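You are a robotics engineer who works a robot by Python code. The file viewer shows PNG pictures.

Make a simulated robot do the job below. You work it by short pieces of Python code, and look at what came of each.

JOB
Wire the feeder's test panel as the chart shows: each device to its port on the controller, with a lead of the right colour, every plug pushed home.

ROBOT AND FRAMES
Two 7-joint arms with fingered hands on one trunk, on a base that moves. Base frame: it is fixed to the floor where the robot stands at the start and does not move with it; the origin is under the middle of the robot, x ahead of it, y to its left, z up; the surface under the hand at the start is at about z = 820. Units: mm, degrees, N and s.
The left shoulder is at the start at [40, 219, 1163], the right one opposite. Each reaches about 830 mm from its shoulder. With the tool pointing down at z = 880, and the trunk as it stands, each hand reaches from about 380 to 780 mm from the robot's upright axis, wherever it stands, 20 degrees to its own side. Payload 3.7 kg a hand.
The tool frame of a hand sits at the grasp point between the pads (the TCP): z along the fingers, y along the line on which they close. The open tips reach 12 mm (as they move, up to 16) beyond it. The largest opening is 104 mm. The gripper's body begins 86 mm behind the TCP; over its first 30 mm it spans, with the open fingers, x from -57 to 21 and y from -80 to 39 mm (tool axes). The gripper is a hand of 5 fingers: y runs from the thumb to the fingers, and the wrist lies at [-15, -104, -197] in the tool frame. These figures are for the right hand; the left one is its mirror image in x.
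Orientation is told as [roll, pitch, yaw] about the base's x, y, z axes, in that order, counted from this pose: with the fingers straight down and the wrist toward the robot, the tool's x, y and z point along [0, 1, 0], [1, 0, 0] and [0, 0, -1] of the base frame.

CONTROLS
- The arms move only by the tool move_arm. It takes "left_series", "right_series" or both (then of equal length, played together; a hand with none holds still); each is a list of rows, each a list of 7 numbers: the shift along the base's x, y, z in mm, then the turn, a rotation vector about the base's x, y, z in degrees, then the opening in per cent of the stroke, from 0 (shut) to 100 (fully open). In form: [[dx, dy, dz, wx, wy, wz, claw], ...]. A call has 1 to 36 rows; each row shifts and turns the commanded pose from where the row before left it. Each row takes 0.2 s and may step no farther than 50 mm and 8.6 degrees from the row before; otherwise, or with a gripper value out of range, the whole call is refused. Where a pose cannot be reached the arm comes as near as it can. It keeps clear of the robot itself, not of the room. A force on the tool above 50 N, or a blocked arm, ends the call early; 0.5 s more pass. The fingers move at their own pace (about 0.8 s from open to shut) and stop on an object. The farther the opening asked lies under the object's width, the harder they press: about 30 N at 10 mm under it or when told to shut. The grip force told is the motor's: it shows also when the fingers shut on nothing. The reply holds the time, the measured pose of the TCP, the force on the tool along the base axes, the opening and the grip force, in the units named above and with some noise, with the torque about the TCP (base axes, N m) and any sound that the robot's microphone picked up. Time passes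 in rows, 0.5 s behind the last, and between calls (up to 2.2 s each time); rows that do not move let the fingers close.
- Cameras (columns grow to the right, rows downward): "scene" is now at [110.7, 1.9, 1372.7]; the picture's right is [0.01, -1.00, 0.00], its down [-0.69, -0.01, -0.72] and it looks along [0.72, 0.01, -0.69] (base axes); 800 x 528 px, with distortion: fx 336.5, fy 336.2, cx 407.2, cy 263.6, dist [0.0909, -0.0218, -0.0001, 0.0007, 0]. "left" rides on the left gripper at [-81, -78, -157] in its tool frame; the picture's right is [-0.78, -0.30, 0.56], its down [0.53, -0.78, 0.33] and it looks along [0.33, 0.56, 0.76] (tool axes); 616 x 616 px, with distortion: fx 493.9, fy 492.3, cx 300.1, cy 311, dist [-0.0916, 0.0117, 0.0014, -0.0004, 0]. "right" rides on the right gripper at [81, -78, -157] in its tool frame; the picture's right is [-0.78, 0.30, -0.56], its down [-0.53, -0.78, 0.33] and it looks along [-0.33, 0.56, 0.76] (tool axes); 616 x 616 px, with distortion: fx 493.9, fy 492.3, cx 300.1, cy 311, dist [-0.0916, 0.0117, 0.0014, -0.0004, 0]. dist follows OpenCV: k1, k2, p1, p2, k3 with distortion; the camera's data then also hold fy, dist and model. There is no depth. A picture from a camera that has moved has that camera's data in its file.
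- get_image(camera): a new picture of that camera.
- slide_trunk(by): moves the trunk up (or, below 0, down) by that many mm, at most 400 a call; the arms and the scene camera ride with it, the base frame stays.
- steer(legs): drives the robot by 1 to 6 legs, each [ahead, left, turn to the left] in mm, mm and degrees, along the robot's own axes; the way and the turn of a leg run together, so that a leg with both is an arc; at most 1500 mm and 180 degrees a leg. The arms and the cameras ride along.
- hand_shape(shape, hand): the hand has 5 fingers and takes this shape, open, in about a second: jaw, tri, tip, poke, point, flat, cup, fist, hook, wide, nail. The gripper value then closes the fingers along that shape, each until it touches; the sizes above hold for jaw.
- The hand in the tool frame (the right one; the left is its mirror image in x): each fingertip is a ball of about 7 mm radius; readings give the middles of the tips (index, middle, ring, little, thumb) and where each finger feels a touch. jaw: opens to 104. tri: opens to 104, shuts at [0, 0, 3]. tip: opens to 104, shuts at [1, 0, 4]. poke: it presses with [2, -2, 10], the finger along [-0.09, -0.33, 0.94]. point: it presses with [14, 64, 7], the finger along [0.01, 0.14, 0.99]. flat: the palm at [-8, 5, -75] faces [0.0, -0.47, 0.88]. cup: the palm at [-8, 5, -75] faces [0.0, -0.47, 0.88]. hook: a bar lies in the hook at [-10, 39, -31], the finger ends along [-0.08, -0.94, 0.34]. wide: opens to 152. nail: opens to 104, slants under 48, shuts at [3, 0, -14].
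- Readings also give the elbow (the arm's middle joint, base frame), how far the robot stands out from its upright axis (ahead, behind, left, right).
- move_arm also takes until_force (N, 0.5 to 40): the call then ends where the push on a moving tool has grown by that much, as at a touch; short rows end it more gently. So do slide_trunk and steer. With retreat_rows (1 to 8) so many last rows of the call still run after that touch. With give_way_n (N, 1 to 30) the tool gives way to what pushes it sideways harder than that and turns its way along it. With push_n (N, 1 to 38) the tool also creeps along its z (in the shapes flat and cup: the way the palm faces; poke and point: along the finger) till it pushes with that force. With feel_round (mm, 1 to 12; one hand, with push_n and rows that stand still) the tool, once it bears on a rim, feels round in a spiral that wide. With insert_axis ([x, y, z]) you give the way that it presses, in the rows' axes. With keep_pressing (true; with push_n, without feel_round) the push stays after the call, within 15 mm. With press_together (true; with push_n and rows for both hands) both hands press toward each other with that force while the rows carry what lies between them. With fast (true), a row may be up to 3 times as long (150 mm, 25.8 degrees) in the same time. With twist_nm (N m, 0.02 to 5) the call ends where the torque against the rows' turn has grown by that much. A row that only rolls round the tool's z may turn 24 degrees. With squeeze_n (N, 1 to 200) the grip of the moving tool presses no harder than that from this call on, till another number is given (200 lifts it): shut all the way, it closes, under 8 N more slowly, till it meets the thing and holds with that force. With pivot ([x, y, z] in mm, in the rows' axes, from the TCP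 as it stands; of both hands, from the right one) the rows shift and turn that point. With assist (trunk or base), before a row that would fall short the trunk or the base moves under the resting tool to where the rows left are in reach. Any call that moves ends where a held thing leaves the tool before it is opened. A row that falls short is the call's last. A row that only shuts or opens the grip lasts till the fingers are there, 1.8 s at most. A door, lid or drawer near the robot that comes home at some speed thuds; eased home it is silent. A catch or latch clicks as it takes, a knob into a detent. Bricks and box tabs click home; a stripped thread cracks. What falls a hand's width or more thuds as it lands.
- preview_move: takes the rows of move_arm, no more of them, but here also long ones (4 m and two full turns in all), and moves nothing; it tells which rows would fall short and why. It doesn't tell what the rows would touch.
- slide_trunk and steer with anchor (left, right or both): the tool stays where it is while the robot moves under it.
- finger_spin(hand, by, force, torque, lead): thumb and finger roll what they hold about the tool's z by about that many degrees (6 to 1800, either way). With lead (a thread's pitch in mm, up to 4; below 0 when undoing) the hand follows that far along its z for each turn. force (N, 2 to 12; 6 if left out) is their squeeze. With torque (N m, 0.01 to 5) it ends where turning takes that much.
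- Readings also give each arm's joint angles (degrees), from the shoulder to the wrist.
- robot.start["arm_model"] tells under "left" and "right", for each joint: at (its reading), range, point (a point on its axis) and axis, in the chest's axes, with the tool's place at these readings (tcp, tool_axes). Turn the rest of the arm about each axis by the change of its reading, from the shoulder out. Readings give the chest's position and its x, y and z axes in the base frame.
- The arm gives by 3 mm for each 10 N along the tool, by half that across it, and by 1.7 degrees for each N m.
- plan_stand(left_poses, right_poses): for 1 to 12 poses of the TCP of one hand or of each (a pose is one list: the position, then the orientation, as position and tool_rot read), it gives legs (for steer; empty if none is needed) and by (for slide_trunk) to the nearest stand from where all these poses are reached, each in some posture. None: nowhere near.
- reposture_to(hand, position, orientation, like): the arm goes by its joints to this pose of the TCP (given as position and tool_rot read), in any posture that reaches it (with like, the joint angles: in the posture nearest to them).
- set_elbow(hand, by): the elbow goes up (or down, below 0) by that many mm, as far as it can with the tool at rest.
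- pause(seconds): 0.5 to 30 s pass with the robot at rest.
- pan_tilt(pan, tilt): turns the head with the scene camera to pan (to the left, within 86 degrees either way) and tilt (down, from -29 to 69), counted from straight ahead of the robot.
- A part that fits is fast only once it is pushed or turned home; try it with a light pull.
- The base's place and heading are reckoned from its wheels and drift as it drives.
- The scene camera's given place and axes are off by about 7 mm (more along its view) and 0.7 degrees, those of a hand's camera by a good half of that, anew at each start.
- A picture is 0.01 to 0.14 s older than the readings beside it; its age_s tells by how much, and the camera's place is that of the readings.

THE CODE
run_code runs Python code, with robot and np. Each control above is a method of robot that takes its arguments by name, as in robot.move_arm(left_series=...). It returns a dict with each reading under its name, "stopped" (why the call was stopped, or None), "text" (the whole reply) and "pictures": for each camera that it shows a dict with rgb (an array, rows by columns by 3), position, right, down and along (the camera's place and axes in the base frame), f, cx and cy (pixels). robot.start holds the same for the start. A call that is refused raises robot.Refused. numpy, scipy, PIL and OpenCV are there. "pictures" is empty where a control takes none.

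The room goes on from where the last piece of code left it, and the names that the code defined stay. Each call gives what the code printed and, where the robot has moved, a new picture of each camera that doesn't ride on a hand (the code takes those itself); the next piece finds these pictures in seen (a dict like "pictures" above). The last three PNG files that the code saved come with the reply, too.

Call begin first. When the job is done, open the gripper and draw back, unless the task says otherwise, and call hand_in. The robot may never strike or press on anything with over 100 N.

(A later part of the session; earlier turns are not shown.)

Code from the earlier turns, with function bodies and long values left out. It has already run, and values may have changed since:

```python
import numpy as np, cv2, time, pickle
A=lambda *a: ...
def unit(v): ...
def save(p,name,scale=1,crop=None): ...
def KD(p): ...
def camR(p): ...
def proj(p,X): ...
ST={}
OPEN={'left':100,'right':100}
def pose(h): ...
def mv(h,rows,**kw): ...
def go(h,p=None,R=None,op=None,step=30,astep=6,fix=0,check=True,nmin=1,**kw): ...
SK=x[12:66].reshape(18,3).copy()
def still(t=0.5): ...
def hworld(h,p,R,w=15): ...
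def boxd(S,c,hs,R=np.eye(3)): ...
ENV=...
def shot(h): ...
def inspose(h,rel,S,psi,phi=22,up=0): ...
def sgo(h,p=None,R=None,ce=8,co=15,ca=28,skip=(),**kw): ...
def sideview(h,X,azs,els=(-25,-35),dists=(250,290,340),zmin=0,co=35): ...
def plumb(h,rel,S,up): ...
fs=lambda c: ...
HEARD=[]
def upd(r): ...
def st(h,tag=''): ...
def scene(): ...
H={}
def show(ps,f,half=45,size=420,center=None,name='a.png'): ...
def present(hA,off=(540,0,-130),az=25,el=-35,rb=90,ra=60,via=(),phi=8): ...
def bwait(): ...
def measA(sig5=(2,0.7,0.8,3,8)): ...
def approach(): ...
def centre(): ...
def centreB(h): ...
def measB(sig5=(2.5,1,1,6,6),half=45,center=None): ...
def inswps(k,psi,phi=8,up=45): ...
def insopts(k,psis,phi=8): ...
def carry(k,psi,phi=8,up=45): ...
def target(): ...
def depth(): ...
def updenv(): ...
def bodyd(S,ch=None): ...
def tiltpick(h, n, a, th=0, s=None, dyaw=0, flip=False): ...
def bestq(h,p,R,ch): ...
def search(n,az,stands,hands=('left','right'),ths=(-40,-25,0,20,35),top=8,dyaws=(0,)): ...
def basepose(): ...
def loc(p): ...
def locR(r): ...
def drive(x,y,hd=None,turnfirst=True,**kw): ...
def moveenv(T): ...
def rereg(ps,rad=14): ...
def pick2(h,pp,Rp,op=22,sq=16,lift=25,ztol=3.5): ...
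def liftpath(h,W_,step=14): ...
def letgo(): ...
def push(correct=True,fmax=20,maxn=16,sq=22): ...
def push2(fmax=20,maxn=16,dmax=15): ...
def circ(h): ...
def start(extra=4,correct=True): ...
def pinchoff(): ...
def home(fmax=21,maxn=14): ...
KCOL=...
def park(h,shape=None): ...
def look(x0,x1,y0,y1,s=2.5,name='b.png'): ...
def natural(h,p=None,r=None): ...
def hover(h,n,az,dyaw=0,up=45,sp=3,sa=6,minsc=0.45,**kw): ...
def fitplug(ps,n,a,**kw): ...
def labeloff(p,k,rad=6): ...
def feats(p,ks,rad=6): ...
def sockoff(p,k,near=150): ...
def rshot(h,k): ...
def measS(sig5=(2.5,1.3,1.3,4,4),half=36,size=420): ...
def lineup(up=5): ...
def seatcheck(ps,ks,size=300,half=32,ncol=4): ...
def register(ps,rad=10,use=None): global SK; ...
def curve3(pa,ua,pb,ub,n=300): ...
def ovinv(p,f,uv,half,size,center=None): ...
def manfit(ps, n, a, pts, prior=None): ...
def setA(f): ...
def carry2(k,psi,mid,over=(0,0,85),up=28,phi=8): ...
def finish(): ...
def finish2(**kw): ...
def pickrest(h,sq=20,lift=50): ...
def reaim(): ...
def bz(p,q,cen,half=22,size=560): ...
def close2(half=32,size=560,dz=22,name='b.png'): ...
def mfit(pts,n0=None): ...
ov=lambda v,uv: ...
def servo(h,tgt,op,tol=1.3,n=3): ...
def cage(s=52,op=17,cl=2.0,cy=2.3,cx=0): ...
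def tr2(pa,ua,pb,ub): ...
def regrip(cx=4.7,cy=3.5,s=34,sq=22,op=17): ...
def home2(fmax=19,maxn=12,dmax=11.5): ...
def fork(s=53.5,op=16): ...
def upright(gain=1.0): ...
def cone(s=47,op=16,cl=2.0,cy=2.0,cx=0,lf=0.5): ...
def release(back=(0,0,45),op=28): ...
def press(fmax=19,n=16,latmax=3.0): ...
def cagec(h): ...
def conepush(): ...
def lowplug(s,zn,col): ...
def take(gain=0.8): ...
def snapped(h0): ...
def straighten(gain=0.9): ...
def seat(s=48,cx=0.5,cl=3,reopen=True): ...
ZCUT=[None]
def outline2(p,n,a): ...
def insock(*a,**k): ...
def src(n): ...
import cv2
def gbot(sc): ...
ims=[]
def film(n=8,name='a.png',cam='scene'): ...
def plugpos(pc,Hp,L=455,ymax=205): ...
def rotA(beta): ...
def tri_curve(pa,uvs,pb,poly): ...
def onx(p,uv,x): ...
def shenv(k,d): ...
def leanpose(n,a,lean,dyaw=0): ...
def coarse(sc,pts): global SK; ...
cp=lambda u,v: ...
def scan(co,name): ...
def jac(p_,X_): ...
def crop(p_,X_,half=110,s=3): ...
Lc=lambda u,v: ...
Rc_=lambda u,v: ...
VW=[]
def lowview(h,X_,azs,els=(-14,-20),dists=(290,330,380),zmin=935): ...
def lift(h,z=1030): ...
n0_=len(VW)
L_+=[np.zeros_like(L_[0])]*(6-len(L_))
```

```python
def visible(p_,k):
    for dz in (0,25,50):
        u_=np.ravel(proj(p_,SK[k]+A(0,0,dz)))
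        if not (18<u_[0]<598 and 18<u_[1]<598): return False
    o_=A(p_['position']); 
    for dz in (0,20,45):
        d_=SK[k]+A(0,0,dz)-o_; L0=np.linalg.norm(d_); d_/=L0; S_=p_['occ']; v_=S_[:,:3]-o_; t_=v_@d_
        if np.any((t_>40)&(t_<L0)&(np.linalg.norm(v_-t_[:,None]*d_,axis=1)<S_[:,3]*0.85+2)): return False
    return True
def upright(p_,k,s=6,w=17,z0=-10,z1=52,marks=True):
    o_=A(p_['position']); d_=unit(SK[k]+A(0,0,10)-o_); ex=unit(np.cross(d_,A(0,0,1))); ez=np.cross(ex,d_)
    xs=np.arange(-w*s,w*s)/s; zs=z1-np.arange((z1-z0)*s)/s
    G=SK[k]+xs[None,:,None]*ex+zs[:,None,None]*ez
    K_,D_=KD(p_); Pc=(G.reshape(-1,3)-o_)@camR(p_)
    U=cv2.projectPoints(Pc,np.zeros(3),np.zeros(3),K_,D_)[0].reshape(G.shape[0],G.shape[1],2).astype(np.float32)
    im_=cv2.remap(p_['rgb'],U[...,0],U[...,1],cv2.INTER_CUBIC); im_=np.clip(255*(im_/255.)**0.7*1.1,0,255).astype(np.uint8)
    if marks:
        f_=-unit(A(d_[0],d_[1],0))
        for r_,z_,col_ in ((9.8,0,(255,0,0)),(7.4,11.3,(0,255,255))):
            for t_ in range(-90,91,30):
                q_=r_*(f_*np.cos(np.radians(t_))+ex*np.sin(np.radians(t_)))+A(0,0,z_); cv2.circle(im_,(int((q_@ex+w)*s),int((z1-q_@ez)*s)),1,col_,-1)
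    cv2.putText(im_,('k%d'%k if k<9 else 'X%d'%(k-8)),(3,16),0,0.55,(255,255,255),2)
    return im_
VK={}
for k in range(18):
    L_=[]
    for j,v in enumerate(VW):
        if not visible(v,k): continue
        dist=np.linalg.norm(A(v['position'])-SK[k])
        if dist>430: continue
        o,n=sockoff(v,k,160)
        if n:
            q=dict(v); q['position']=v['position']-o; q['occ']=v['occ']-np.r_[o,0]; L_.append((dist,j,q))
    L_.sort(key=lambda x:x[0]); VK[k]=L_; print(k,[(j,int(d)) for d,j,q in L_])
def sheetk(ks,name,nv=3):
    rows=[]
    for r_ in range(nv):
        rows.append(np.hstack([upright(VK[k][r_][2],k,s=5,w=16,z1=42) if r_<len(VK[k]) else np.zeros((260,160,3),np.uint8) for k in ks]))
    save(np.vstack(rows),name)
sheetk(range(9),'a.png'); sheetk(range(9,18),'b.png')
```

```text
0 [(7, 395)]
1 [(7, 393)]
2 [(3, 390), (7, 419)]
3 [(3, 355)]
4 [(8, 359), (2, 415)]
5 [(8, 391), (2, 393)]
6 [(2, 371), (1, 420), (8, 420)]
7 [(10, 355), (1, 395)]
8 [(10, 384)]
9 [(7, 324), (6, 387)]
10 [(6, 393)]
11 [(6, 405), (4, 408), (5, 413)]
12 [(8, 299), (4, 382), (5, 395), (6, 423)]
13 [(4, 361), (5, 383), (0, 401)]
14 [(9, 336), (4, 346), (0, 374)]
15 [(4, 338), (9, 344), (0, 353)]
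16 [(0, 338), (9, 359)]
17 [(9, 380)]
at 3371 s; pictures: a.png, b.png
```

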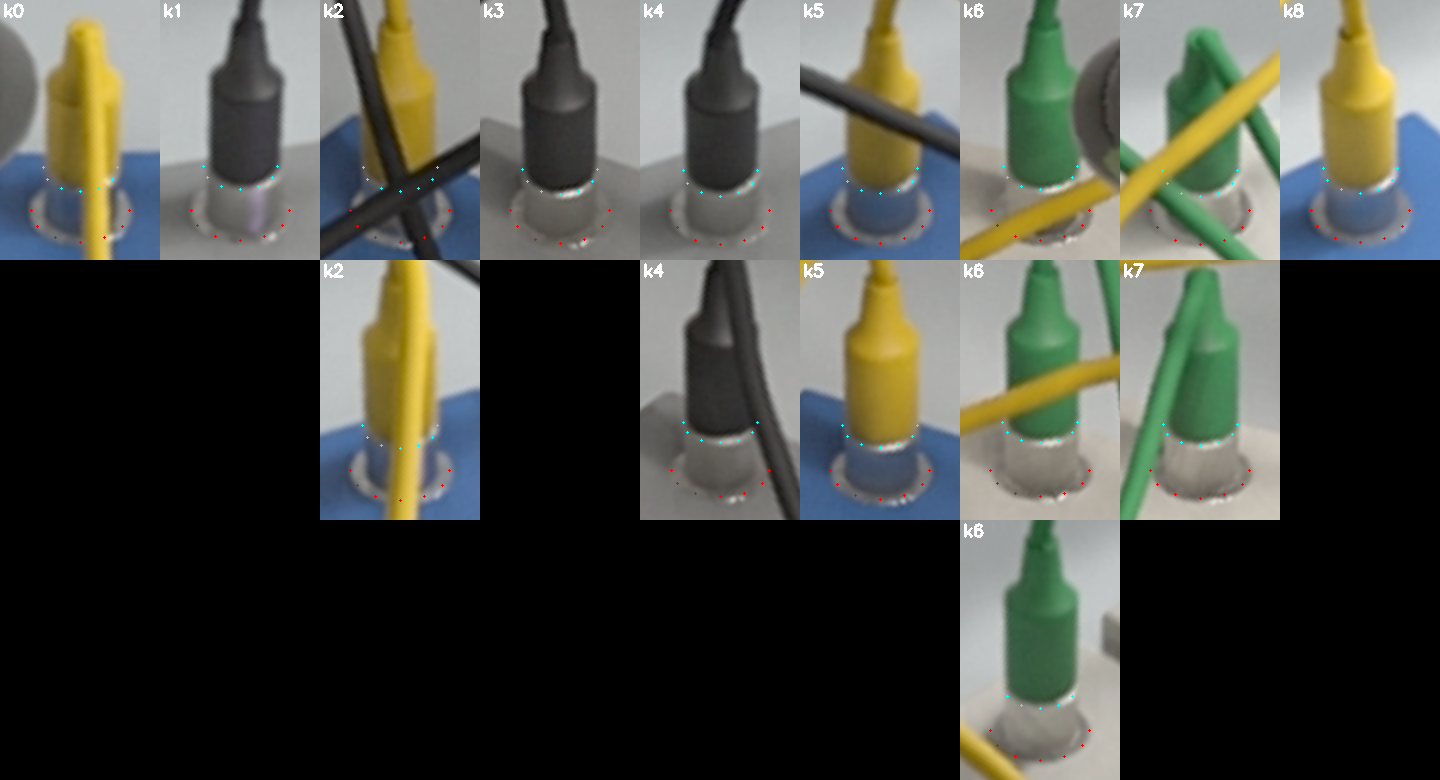

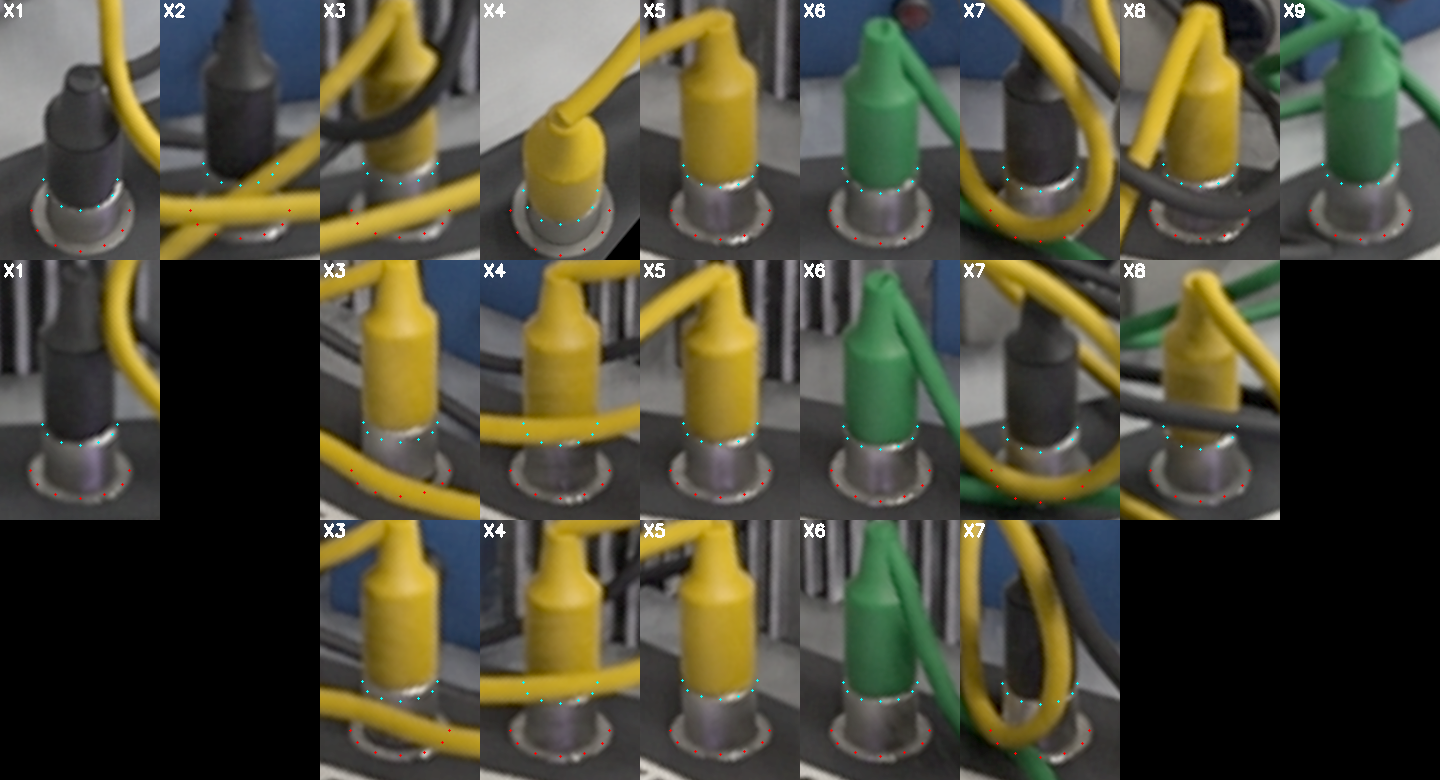

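```python
def fitk(k,views,nmax=3):
    qs=[dict(q) for d,j,q in views[:nmax]]
    ZCUT[0]=SK[k][2]+0.3
    try: f_=fitplug(qs,SK[k]+A(0,0,-9.0),A(0,0,-1),s0=5,sig5=(2,.3,.3,2,2),col=KCOL[k],voff=0.2)
    finally: ZCUT[0]=None
    return SK[k][2]-f_[0][2],f_
for k in range(18):
    d_,f_=fitk(k,VK[k]); print(k,('k%d'%k if k<9 else 'X%d'%(k-8)),'depth %.1f'%d_,f_[1].round(2),round(f_[2],2),len(VK[k]))
ims=[upright(q,11,s=9,w=16,z1=42,marks=False) for d,j,q in VK[11]]+[upright(q,13,s=9,w=16,z1=42,marks=False) for d,j,q in VK[13][:2]]
save(np.hstack(ims),'a.png')
```

```text
Traceback (most recent call last):
  File "code448", line 8, in <module>
    d_,f_=fitk(k,VK[k]); print(k,('k%d'%k if k<9 else 'X%d'%(k-8)),'depth %.1f'%d_,f_[1].round(2),round(f_[2],2),len(VK[k]))
          ~~~~^^^^^^^^^
  File "code448", line 4, in fitk
    try: f_=fitplug(qs,SK[k]+A(0,0,-9.0),A(0,0,-1),s0=5,sig5=(2,.3,.3,2,2),col=KCOL[k],voff=0.2)
            ~~~~~~~^^^^^^^^^^^^^^^^^^^^^^^^^^^^^^^^^^^^^^^^^^^^^^^^^^^^^^^^^^^^^^^^^^^^^^^^^^^^^
TypeError: visible() takes 2 positional arguments but 3 were given
at 3371 s; pictures: none, as the robot has not moved
```

```python
seenk=visible
s_=src('visible'); print(s_[0]); exec(s_[1],globals())
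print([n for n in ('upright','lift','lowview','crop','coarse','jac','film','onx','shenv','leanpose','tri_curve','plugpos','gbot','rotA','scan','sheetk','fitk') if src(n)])
for k in range(18):
    d_,f_=fitk(k,VK[k]); print(k,('k%d'%k if k<9 else 'X%d'%(k-8)),'depth %.1f'%d_,f_[1].round(2),round(f_[2],2),len(VK[k]))
ims=[upright(q,11,s=9,w=16,z1=42,marks=False) for d,j,q in VK[11]]+[upright(q,13,s=9,w=16,z1=42,marks=False) for d,j,q in VK[13][:2]]
save(np.hstack(ims),'a.png')
```

```text
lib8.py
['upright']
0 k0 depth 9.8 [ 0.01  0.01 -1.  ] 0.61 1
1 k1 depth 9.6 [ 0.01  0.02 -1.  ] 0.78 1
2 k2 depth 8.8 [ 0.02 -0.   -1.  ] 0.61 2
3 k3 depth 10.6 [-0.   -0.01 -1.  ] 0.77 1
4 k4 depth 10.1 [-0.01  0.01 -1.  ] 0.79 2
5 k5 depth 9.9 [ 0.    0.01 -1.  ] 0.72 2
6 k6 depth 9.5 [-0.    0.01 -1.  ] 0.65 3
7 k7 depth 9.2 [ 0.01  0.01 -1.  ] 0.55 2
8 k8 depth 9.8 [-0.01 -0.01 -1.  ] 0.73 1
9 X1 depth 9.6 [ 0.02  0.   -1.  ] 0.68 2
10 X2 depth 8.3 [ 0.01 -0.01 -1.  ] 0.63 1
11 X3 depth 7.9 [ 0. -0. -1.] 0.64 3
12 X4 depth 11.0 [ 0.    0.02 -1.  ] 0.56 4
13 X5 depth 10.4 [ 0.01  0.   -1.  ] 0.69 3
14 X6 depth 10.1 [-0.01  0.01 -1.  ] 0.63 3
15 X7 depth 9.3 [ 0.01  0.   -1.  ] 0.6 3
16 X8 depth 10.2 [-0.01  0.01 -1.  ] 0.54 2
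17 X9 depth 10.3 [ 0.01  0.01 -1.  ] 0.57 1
at 3371 s; pictures: a.png
```

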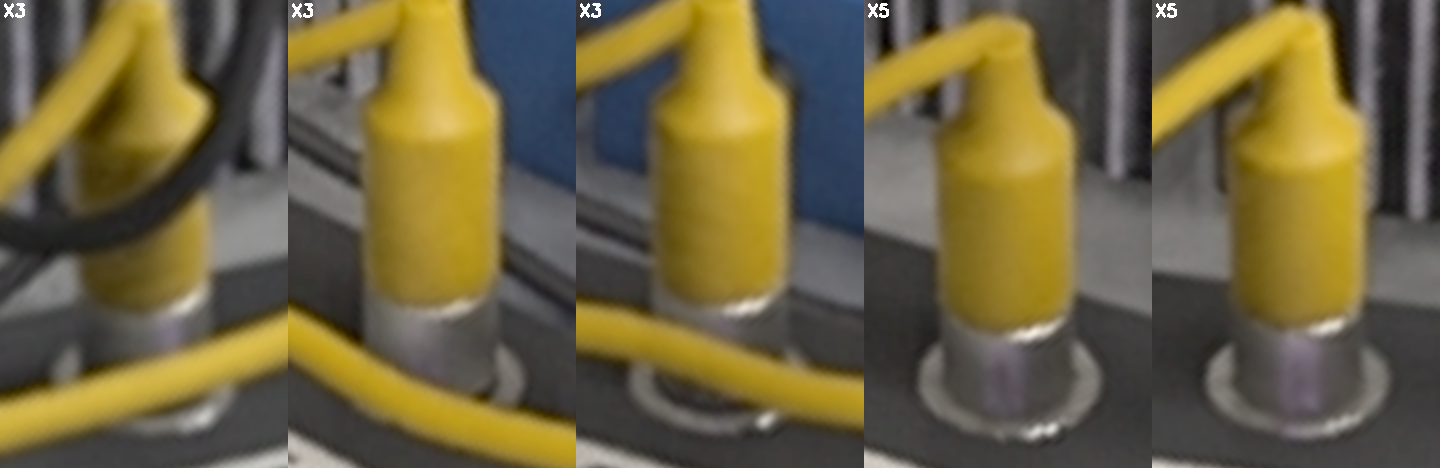

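```python
uprcrop=upright; exec(src('upright')[1],globals())
def sheetk(ks,name,nv=3):
    rows=[]
    for r_ in range(nv):
        rows.append(np.hstack([uprcrop(VK[k][r_][2],k,s=5,w=16,z1=42) if r_<len(VK[k]) else np.zeros((260,160,3),np.uint8) for k in ks]))
    save(np.vstack(rows),name)
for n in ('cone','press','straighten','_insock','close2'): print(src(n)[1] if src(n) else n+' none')
print(SK[9:14],ENV['cab'])
```

```text
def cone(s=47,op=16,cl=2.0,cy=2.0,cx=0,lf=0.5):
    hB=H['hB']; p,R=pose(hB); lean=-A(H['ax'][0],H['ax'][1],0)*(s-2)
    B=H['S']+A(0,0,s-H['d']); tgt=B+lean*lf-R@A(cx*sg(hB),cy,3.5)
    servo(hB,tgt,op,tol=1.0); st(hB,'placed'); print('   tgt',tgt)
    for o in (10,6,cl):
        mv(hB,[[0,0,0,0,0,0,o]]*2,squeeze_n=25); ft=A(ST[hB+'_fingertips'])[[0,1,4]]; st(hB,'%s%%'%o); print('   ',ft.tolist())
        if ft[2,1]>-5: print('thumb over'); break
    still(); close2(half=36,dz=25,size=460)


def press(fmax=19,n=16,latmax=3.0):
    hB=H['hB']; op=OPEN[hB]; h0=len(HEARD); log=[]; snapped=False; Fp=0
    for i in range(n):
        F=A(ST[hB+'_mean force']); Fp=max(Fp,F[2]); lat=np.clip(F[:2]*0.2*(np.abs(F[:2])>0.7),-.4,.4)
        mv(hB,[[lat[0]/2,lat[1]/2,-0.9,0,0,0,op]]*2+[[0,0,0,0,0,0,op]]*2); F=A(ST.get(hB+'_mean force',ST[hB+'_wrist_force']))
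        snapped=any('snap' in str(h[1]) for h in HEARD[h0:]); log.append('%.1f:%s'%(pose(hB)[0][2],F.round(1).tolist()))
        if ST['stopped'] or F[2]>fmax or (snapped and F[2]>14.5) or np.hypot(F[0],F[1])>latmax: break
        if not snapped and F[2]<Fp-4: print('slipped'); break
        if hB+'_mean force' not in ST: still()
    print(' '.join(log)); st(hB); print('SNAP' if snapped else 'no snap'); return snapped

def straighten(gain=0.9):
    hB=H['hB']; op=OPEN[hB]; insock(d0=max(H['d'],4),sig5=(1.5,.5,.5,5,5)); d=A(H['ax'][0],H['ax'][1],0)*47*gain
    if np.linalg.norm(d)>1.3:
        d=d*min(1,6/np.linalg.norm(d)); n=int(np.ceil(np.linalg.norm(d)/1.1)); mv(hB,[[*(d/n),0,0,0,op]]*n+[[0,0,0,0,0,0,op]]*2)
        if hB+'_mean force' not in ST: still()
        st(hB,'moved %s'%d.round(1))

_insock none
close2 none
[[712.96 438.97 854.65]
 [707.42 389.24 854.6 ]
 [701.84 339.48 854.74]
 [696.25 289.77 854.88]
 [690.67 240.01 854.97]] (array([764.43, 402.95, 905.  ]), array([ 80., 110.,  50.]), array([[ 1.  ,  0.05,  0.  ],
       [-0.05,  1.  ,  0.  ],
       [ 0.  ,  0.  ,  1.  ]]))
at 3371 s; pictures: none, as the robot has not moved
```

```python
park('left','tri')
H.update(hA='right',hB='left',k=11); COL='yellow'
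relL=(A(2,-0.7,41.5),unit(A(0.1,-0.05,1))); H['relB']=relL
for psi in (-30,-15,0,15,30):
    p,R=inspose('left',relL,SK[11],psi,phi=8,up=0); S=hworld('left',p+A(0,0,-2),R,17)
    print(psi,{k:round(boxd(S,*ENV[k]).min()) for k in ('plug10','plug12','plug9','plug2','plug3')})
p,R=inspose('left',relL,SK[11],0,phi=8,up=0)
sgo('left',p+A(-20,0,135),R,op=15,step=20)
sideview('right',SK[11]+A(0,0,35),[40,55,25],els=(-30,-38),zmin=965,dists=(340,400))
pl,pr=shot('left'),shot('right')
save(np.hstack([crop(pl,SK[11]+A(0,0,45),130,3),crop(pr,SK[11]+A(0,0,45),130,3)]),'a.png')
```

```text
-30 {'plug10': 13, 'plug12': 25, 'plug9': 55, 'plug2': 100, 'plug3': 105}
-15 {'plug10': 18, 'plug12': 31, 'plug9': 51, 'plug2': 98, 'plug3': 99}
0 {'plug10': 24, 'plug12': 31, 'plug9': 49, 'plug2': 97, 'plug3': 95}
15 {'plug10': 26, 'plug12': 27, 'plug9': 51, 'plug2': 94, 'plug3': 94}
30 {'plug10': 23, 'plug12': 23, 'plug9': 55, 'plug2': 92, 'plug3': 92}
view 340 40 -30 -25
origin 270 292 scale 3
origin 75 216 scale 3
at 3381 s; pictures: scene, a.png
```

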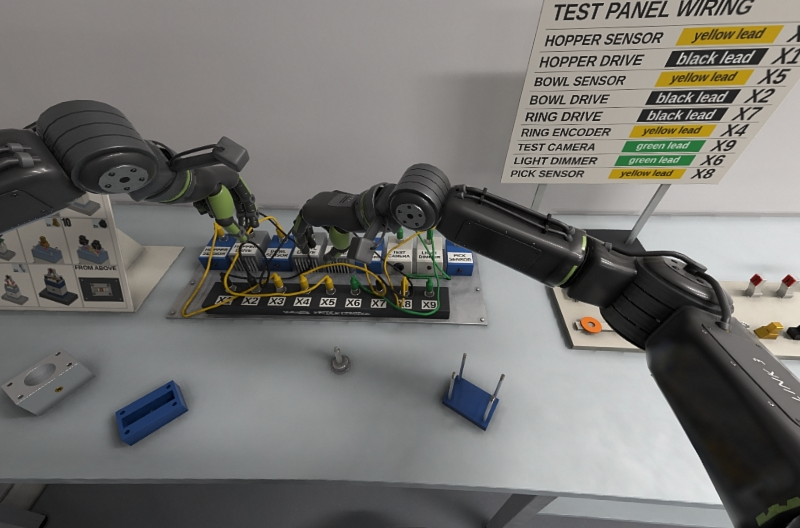

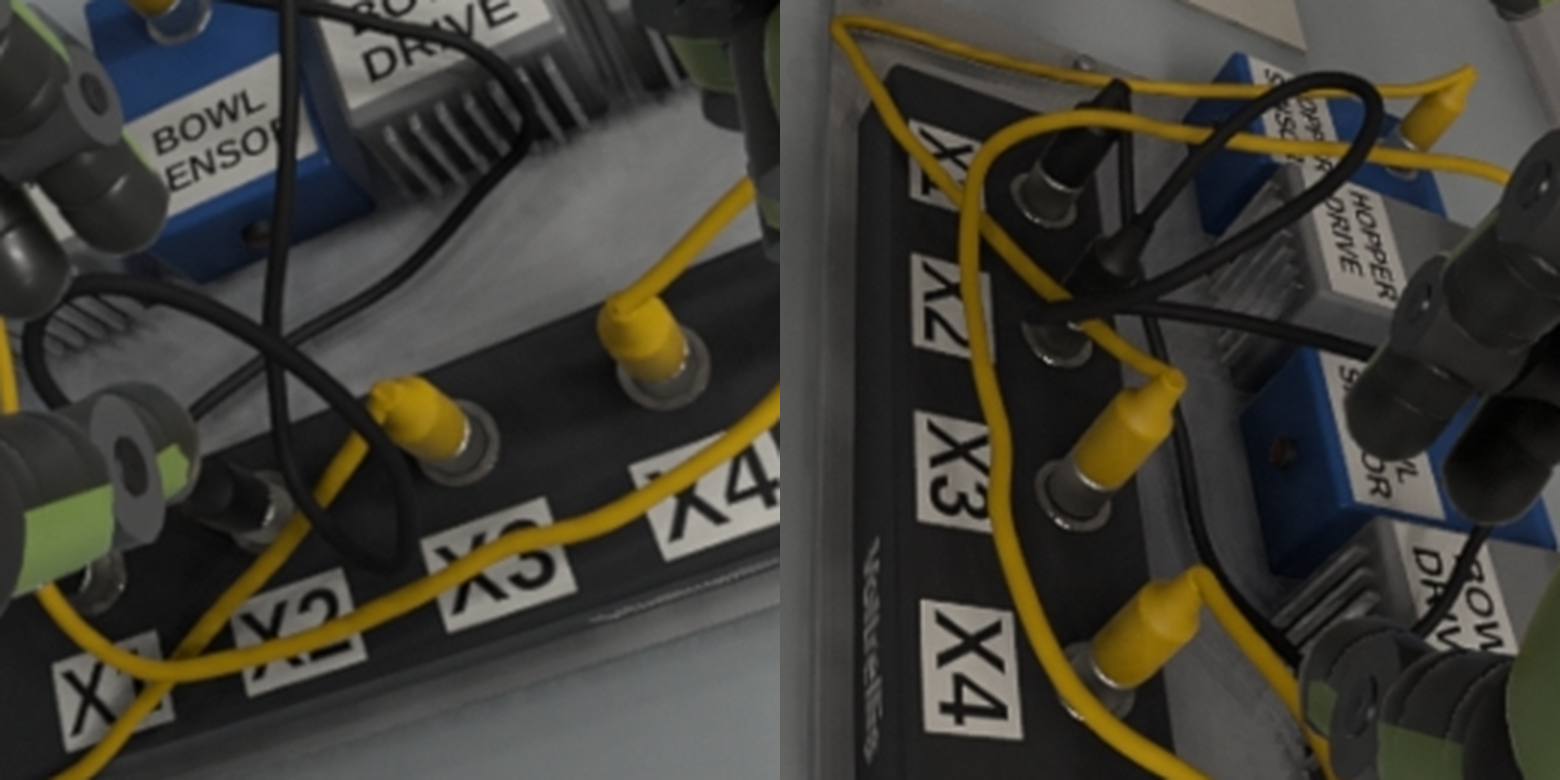

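```python
p,R=inspose('left',relL,SK[11],5,phi=8,up=0); print(p)
go('left',p+A(0,-16,75),R,op=16,step=10,until_force=3); print(ST['stopped'])
go('left',p+A(0,-16,26),R,step=6,until_force=3); print(ST['stopped']); st('left')
go('left',p+A(0,0,24),R,step=4,until_force=3); print(ST['stopped']); still(); st('left')
H['S']=SK[11].copy(); insock(d0=8,sig5=(2,.5,.5,3,3)); print(H['S'],H['d'],H['ax'])
close2(half=36,dz=25,size=520)
```

```text
[700.67 341.73 896.21]
None
None
 [699.2, 325.6, 922.9] [-0.1, -0.3, 0.6] w 16.1 gf 0.0 [] 
None
 [701.3, 340.3, 921.6] [0.11, -0.84, 1.12] w 18.3 gf 0.1 [] 
in socket: depth 7.9 axis [ 0.01  0.01 -1.  ] 0.66 5 3
[702.93 339.44 854.74] 7.943542182918691 [ 0.01  0.01 -1.  ]
at 3389 s; pictures: scene, a.png, b.png
```

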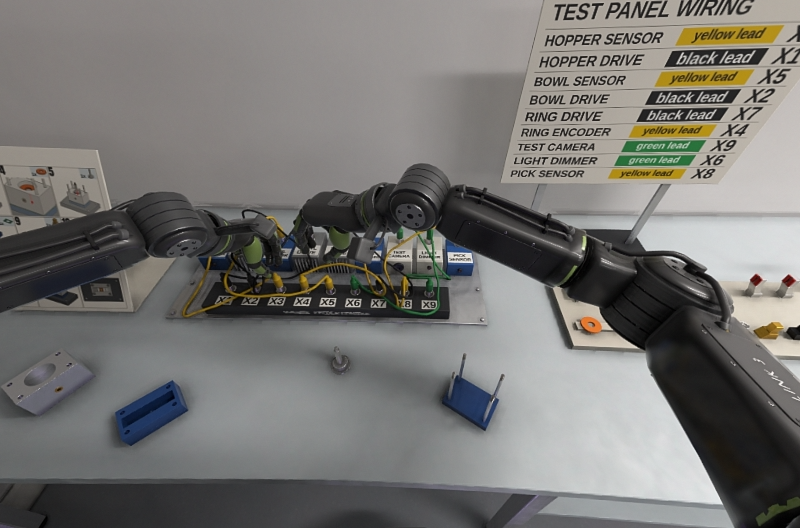

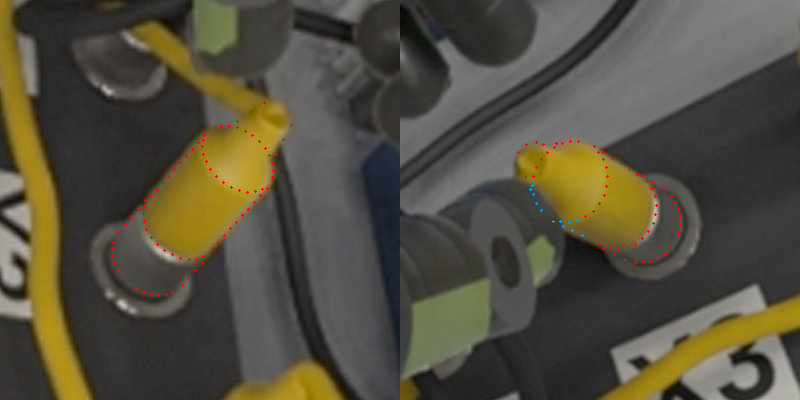

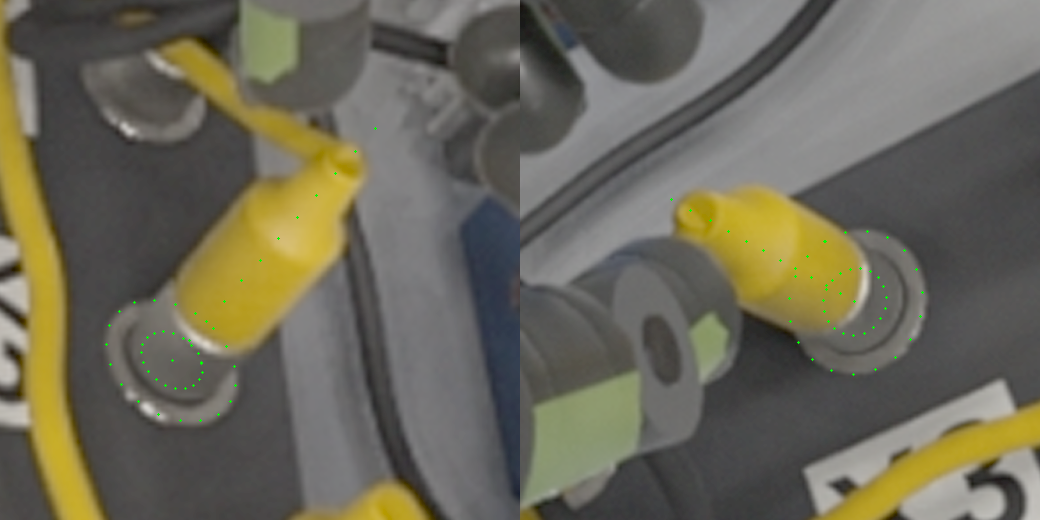

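```python
cone(op=15,s=48,cx=0.5,cl=3)
t=ST.get('left_touch'); print(t)
if (t[0] or t[1]) and t[4]:
    press(fmax=16,n=12); close2(half=32,dz=20,size=460)
```

```text
placed [701.5, 340.4, 897.4] [-0.5, -0.3, -0.2] w 16.6 gf 0.1 [[1.1, -9.3, 5.5]] 
   tgt [700.7  340.27 898.13]
10% [701.8, 340.8, 899.2] [-0.98, -0.14, 2.16] w 9.2 gf 2.7 [[-4.2, 4.4, 3.7], [4.9, 6.9, 9.7], [-0.2, -5.0, 6.5]] 
    [[-7.7, 9.3, 3.4], [9.2, 9.6, 2.8], [-2.9, -5.0, 0.8]]
6% [702.6, 339.0, 898.8] [-0.88, -0.62, 4.32] w 6.5 gf 2.8 [[-4.7, 2.4, 3.0], [4.4, 7.3, 10.7], [-0.9, -6.0, 7.7]] 
    [[-7.6, 7.8, 3.1], [9.2, 9.6, 2.8], [-1.9, -6.0, 0.6]]
3% [702.6, 338.7, 898.8] [-0.72, -0.05, 4.72] w 5.3 gf 8.1 [[-2.8, 2.5, 2.8], [4.9, 7.0, 11.2], [0.5, -5.7, 9.3]] 
    [[-8.1, 5.4, 3.4], [9.1, 10.0, 4.1], [-1.0, -5.4, 1.0]]
[[-4.2, 3.0, 2.8], [4.5, 7.9, 10.6], None, None, [0.1, -5.5, 8.2]]
898.8:[-0.2, 0.2, 6.7] 898.7:[-0.8, -0.6, 8.5] 899.0:[-2.3, 0.8, 12.8] 898.4:[-1.8, -0.2, 12.5] 898.3:[-2.4, 0.6, 16.0] 899.2:[-4.3, 0.5, 19.4]
 [701.6, 338.9, 899.2] [-4.27, 0.48, 19.38] w 5.0 gf 4.9 [[-4.0, 3.3, 3.5], [4.8, 7.5, 10.5], [0.2, -6.1, 7.6]] 
no snap
at 3401 s; pictures: scene, b.png
```

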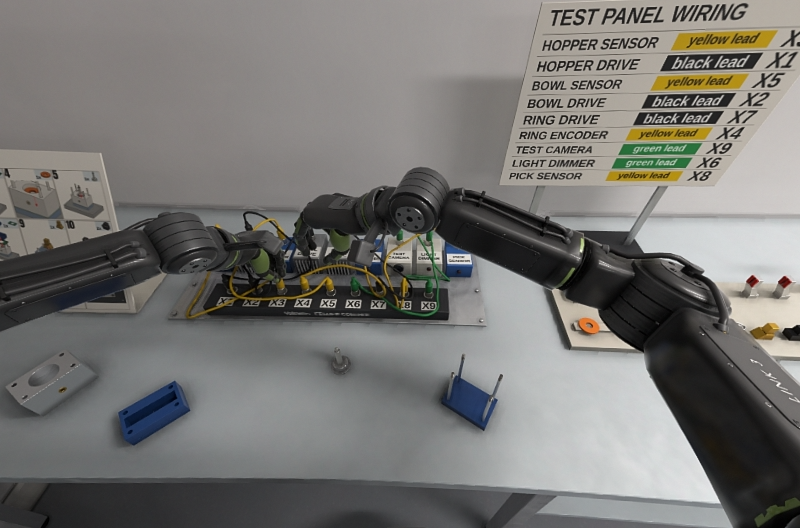

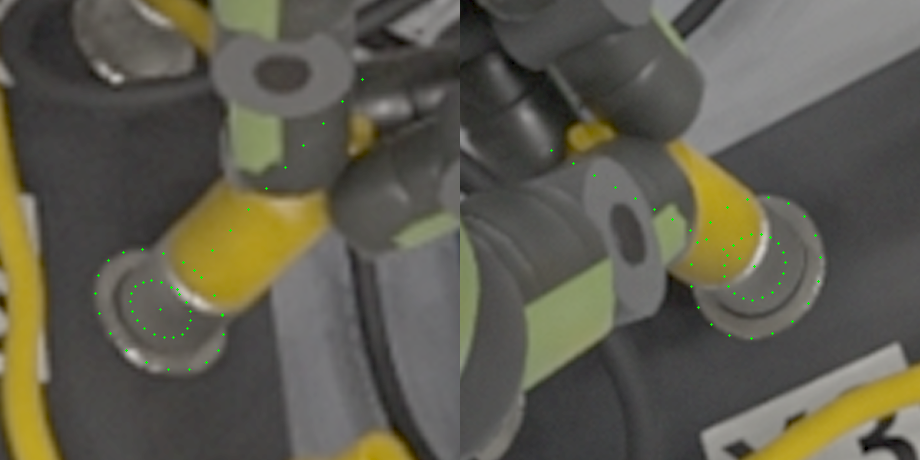

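```python
op=OPEN['left']; Z=[0,0,0,0,0,0,op]
insock(d0=8.5,sig5=(1.5,.5,.5,3,3))
for i in range(4):
    F=A(ST['left_mean force'])
    if np.hypot(*F[:2])<1.0: break
    lat=np.clip(F[:2]*0.35,-1,1); mv('left',[[lat[0]/2,lat[1]/2,0,0,0,0,op]]*2+[Z,Z]); st('left')
insock(d0=8.5,sig5=(1.5,.5,.5,3,3)); close2(half=26,dz=14,size=520); print(HEARD[-2:])
```

```text
in socket: depth 8.9 axis [-0.05  0.04 -1.  ] 0.63 5 4
 [701.1, 339.4, 899.0] [-2.97, -0.17, 18.55] w 5.0 gf 6.3 [[-3.5, 3.3, 3.0], [5.5, 6.5, 9.8], [-0.3, -6.0, 8.2]] 
 [700.5, 340.0, 897.8] [-3.08, -0.3, 18.66] w 5.0 gf 6.4 [[-3.9, 2.8, 2.6], [4.9, 7.0, 9.8], [0.3, -6.1, 8.3]] 
 [699.9, 340.1, 898.1] [-2.41, -0.07, 17.48] w 5.8 gf 6.7 [[-4.0, 2.1, 3.4], [5.3, 7.1, 10.2], [0.0, -6.0, 7.7]] 
 [698.3, 338.5, 898.9] [-2.08, 0.67, 17.63] w 5.1 gf 4.4 [[-4.8, 2.8, 4.6], [4.2, 7.0, 9.9], [-1.5, -5.4, 7.8]] 
in socket: depth 9.2 axis [-0.    0.02 -1.  ] 0.62 5 4
[(3209.8, 'snap'), (3310.2, 'snap')]
at 3405 s; pictures: scene, a.png, b.png
```

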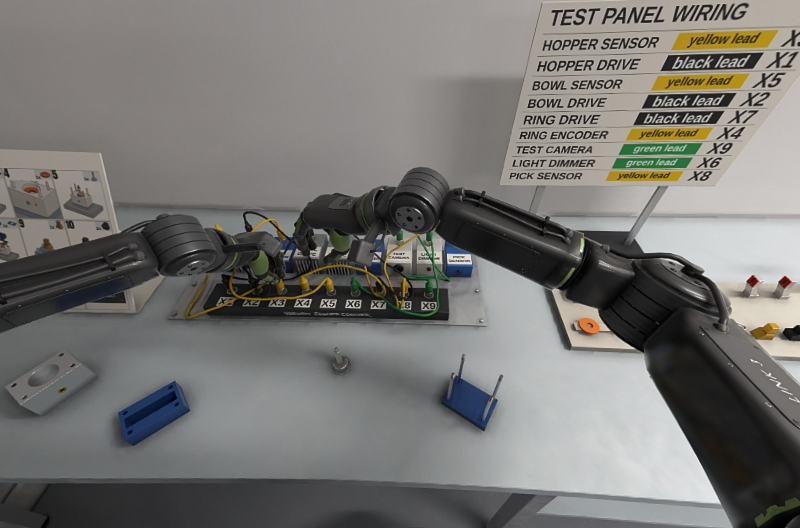

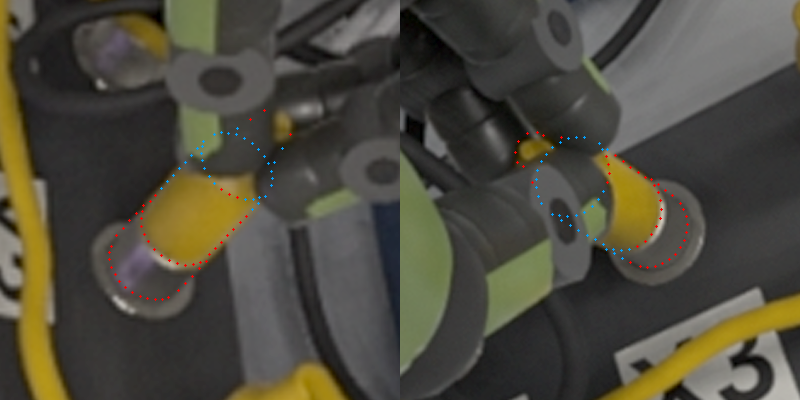

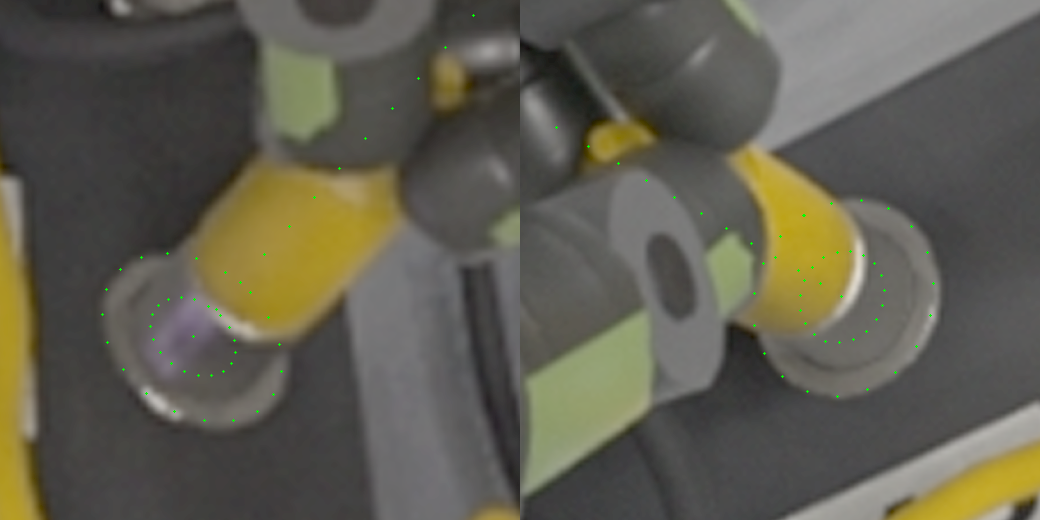

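```python
mv('left',[[-0.4,0.2,-0.6,0,0,0,op]]*2+[Z,Z]); st('left')
release(back=(0,-14,45),op=18)
close2(half=30,dz=18,size=460)
```

```text
[697.8, 338.0, 898.7] [-1.46, 0.81, 19.2] w 5.1 gf 3.8 [[-4.4, 3.9, 4.3], [4.7, 6.8, 10.3], [-0.1, -5.7, 8.1]] 
away [694.5, 326.6, 938.7] [-0.8, 0.0, -0.2] w 18.8 gf 0.1 [] 
in socket: depth 9.9 axis [ 0.    0.01 -1.  ] 0.68 5 5
at 3413 s; pictures: scene, a.png, b.png
```

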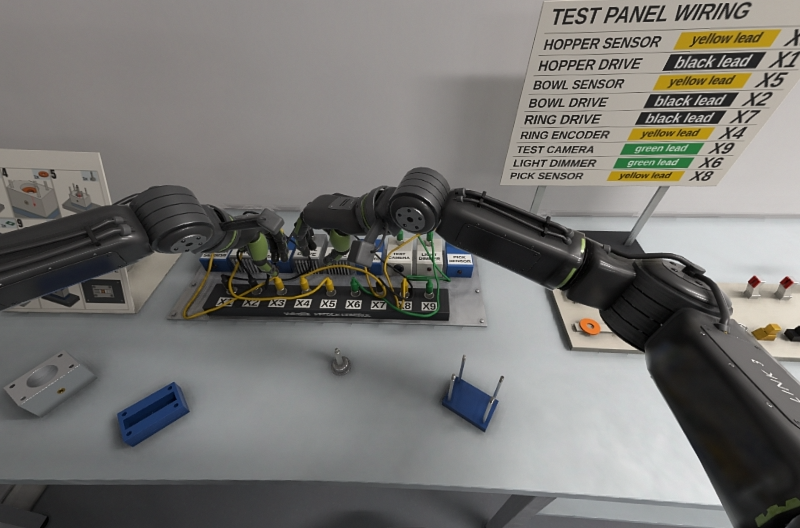

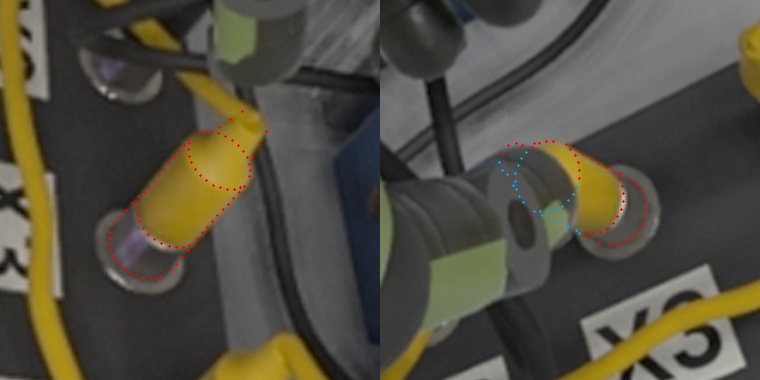

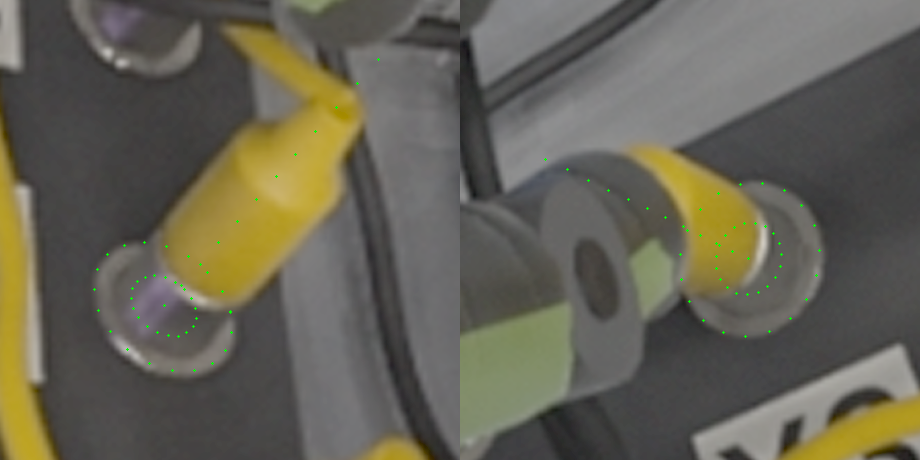

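```python
p,R=pose('left'); go('left',p+A(-12,-5,85),step=10,until_force=3); st('left')
VW2=[]
def closeview(h,k,azs,els,dists=(270,300,340),zmin=985):
    ok_=sideview(h,SK[k]+A(0,0,12),azs,els=els,zmin=zmin,dists=dists)
    if ok_: VW2.append(shot(h))
    return ok_
VW2+= [shot('right'),shot('left')]
p,R=pose('right'); go('right',p+A(-10,-10,45),step=12); park('right')
closeview('left',10,[-30,-20],(-50,-58)); lift('left',1040)
closeview('left',10,[15,25],(-50,-58)); lift('left',1040)
closeview('left',2,[-45,-35],(-45,-52),zmin=1000); lift('left',1050)
closeview('left',1,[25,15],(-45,-52),zmin=1000); lift('left',1050)
def collect(views,ks,dmax=400):
    for k in ks:
        L_=[]
        for j,v in enumerate(views):
            if not seenk(v,k): continue
            dist=np.linalg.norm(A(v['position'])-SK[k])
            if dist>dmax: continue
            o,n=sockoff(v,k,160)
            if n:
                q=dict(v); q['position']=v['position']-o; q['occ']=v['occ']-np.r_[o,0]; L_.append((dist,j,q))
        L_.sort(key=lambda x:x[0]); VK[k]=L_
        if L_:
            d_,f_=fitk(k,L_,4); print(k,('k%d'%k if k<9 else 'X%d'%(k-8)),'depth %.1f'%d_,f_[1].round(2),round(f_[2],2),[(j,int(d)) for d,j,q in L_])
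def sheetz(ks,name,nv=3,s=7):
    rows=[]
    for r_ in range(nv):
        rows.append(np.hstack([uprcrop(VK[k][r_][2],k,s=s,w=15,z0=-12,z1=26,marks=False) if r_<len(VK[k]) else np.zeros((38*s,30*s,3),np.uint8) for k in ks]))
    save(np.vstack(rows),name)
collect(VW2,[0,1,2,3,9,10,11]); sheetz([0,1,2,3,9,10,11],'a.png',4)
```

```text
[683.0, 321.9, 1023.1] [0.1, -0.7, -0.4] w 18.8 gf 0.0 [] 
view 340 -30 -50 25
view 340 15 -50 25
no side view
view 340 25 -45 25
3 k3 depth 9.3 [ 0.01 -0.01 -1.  ] 0.73 [(1, 394)]
9 X1 depth 9.7 [ 0.01  0.   -1.  ] 0.66 [(2, 342)]
10 X2 depth 9.3 [-0.01  0.   -1.  ] 0.68 [(2, 351), (3, 352)]
11 X3 depth 9.5 [ 0.01  0.01 -1.  ] 0.54 [(3, 350), (1, 356), (2, 367), (0, 370)]
at 3434 s; pictures: scene, a.png
```

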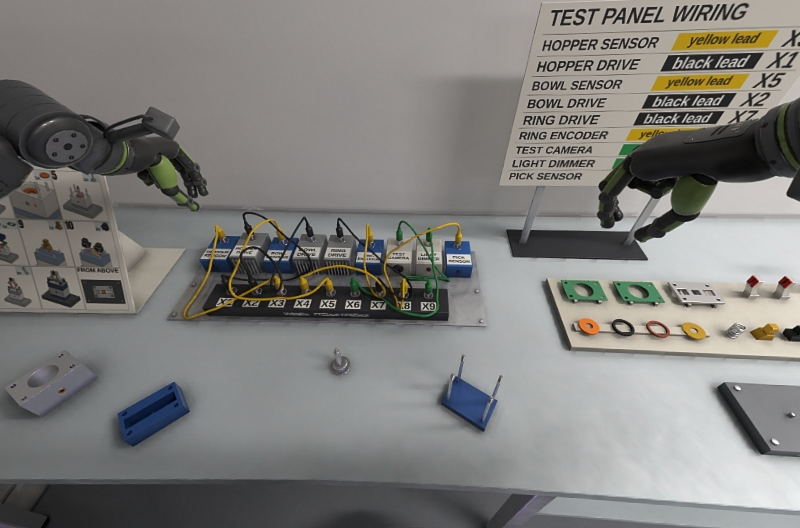

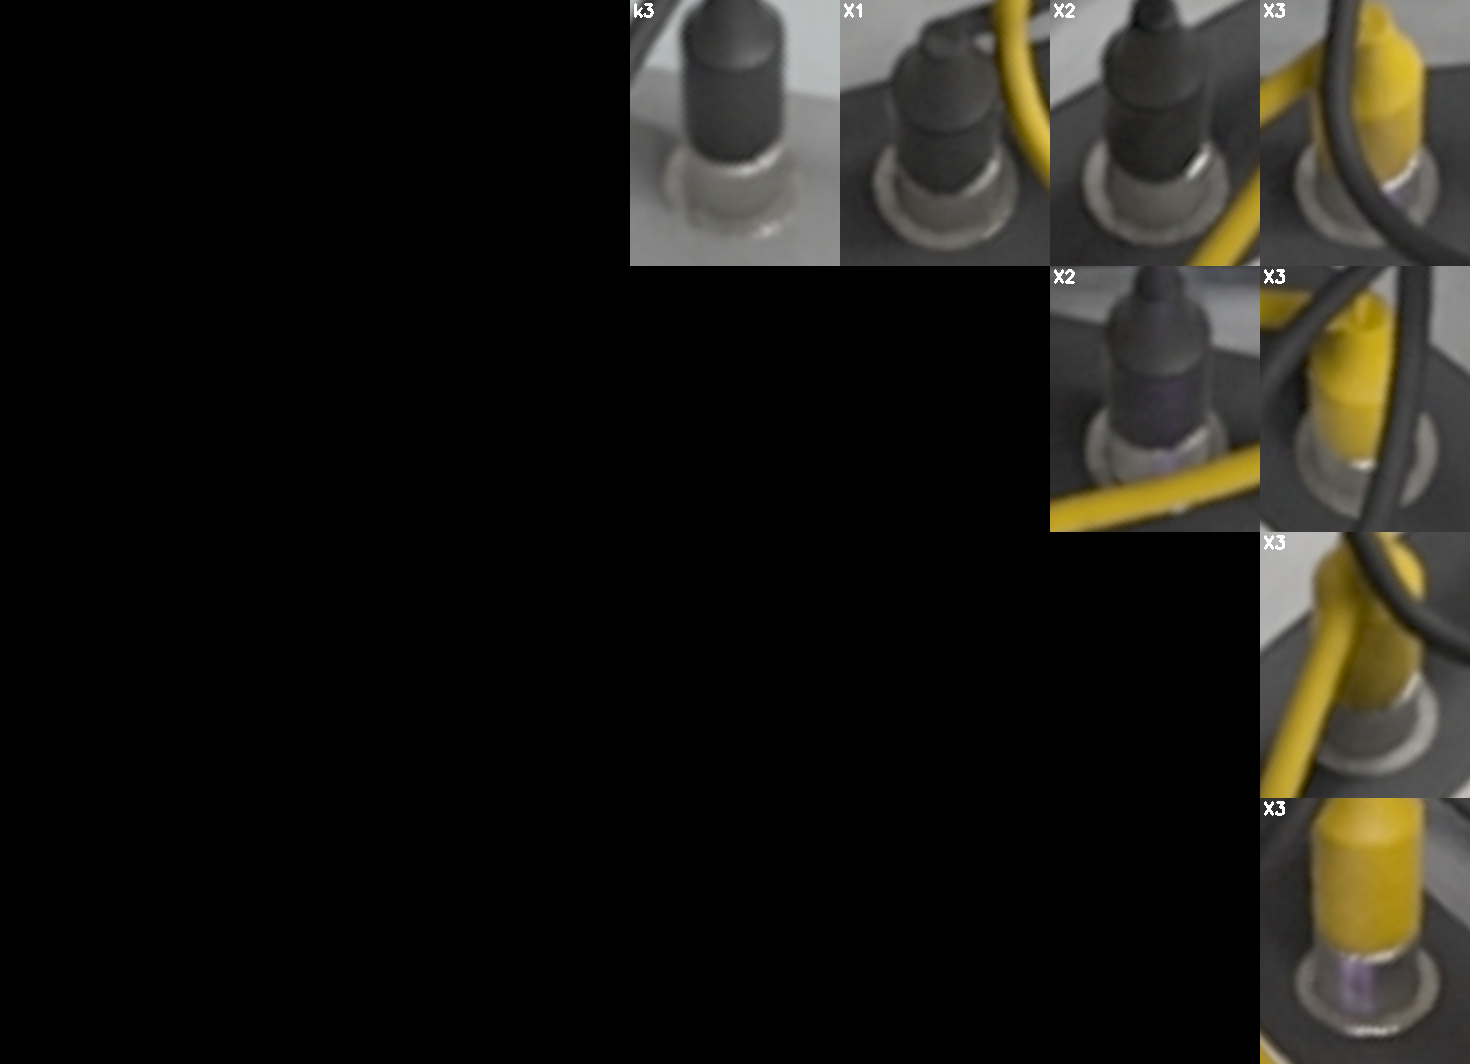

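```python
ims=[]
for k in (0,1,2):
    for v in VW2+VW:
        if seenk(v,k) and np.linalg.norm(A(v['position'])-SK[k])<470: ims.append(uprcrop(v,k,s=7,w=15,z0=-12,z1=26,marks=False))
print(len(ims))
while len(ims)%6: ims.append(np.zeros_like(ims[0]))
save(np.vstack([np.hstack(ims[i:i+6]) for i in range(0,len(ims),6)]),'a.png')
```

```text
10
at 3434 s; pictures: a.png
```

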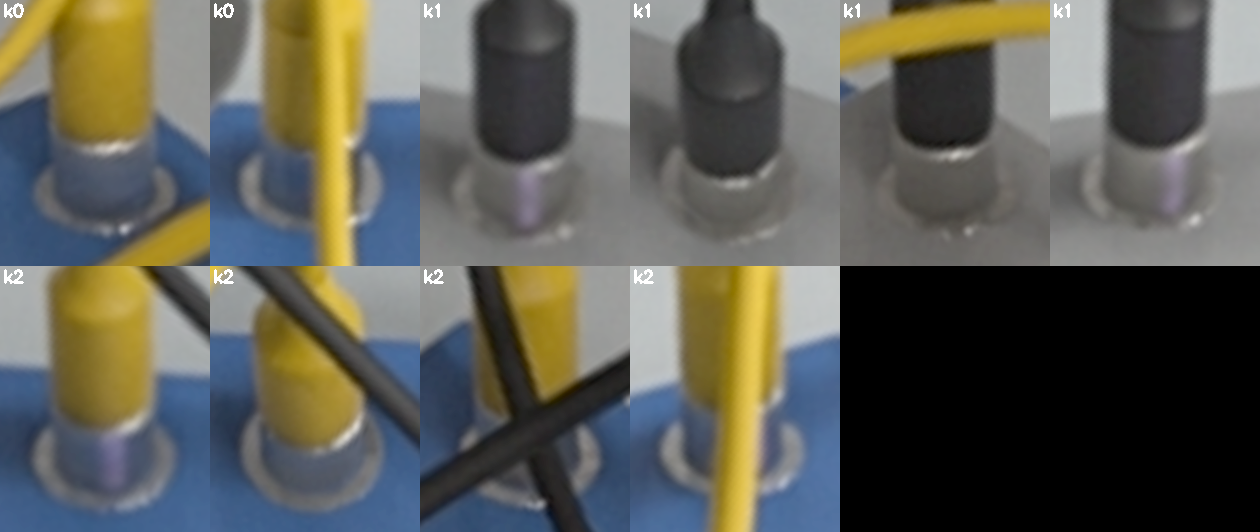

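```python
H.update(hA='right',hB='left',k=10); COL='black'; H['relB']=relL
p,R=inspose('left',relL,SK[10],5,phi=8,up=0)
sgo('left',p+A(-25,5,140),R,op=22,step=20)
sideview('right',SK[10]+A(0,0,30),[40,30,55],els=(-30,-38),zmin=965,dists=(340,400))
pl,pr=shot('left'),shot('right')
save(np.hstack([crop(pl,SK[10]+A(0,0,55),130,3),crop(pr,SK[10]+A(0,0,55),130,3)]),'a.png')
```

```text
view 340 40 -30 -25
origin 268 282 scale 3
origin 85 207 scale 3
at 3439 s; pictures: scene, a.png
```

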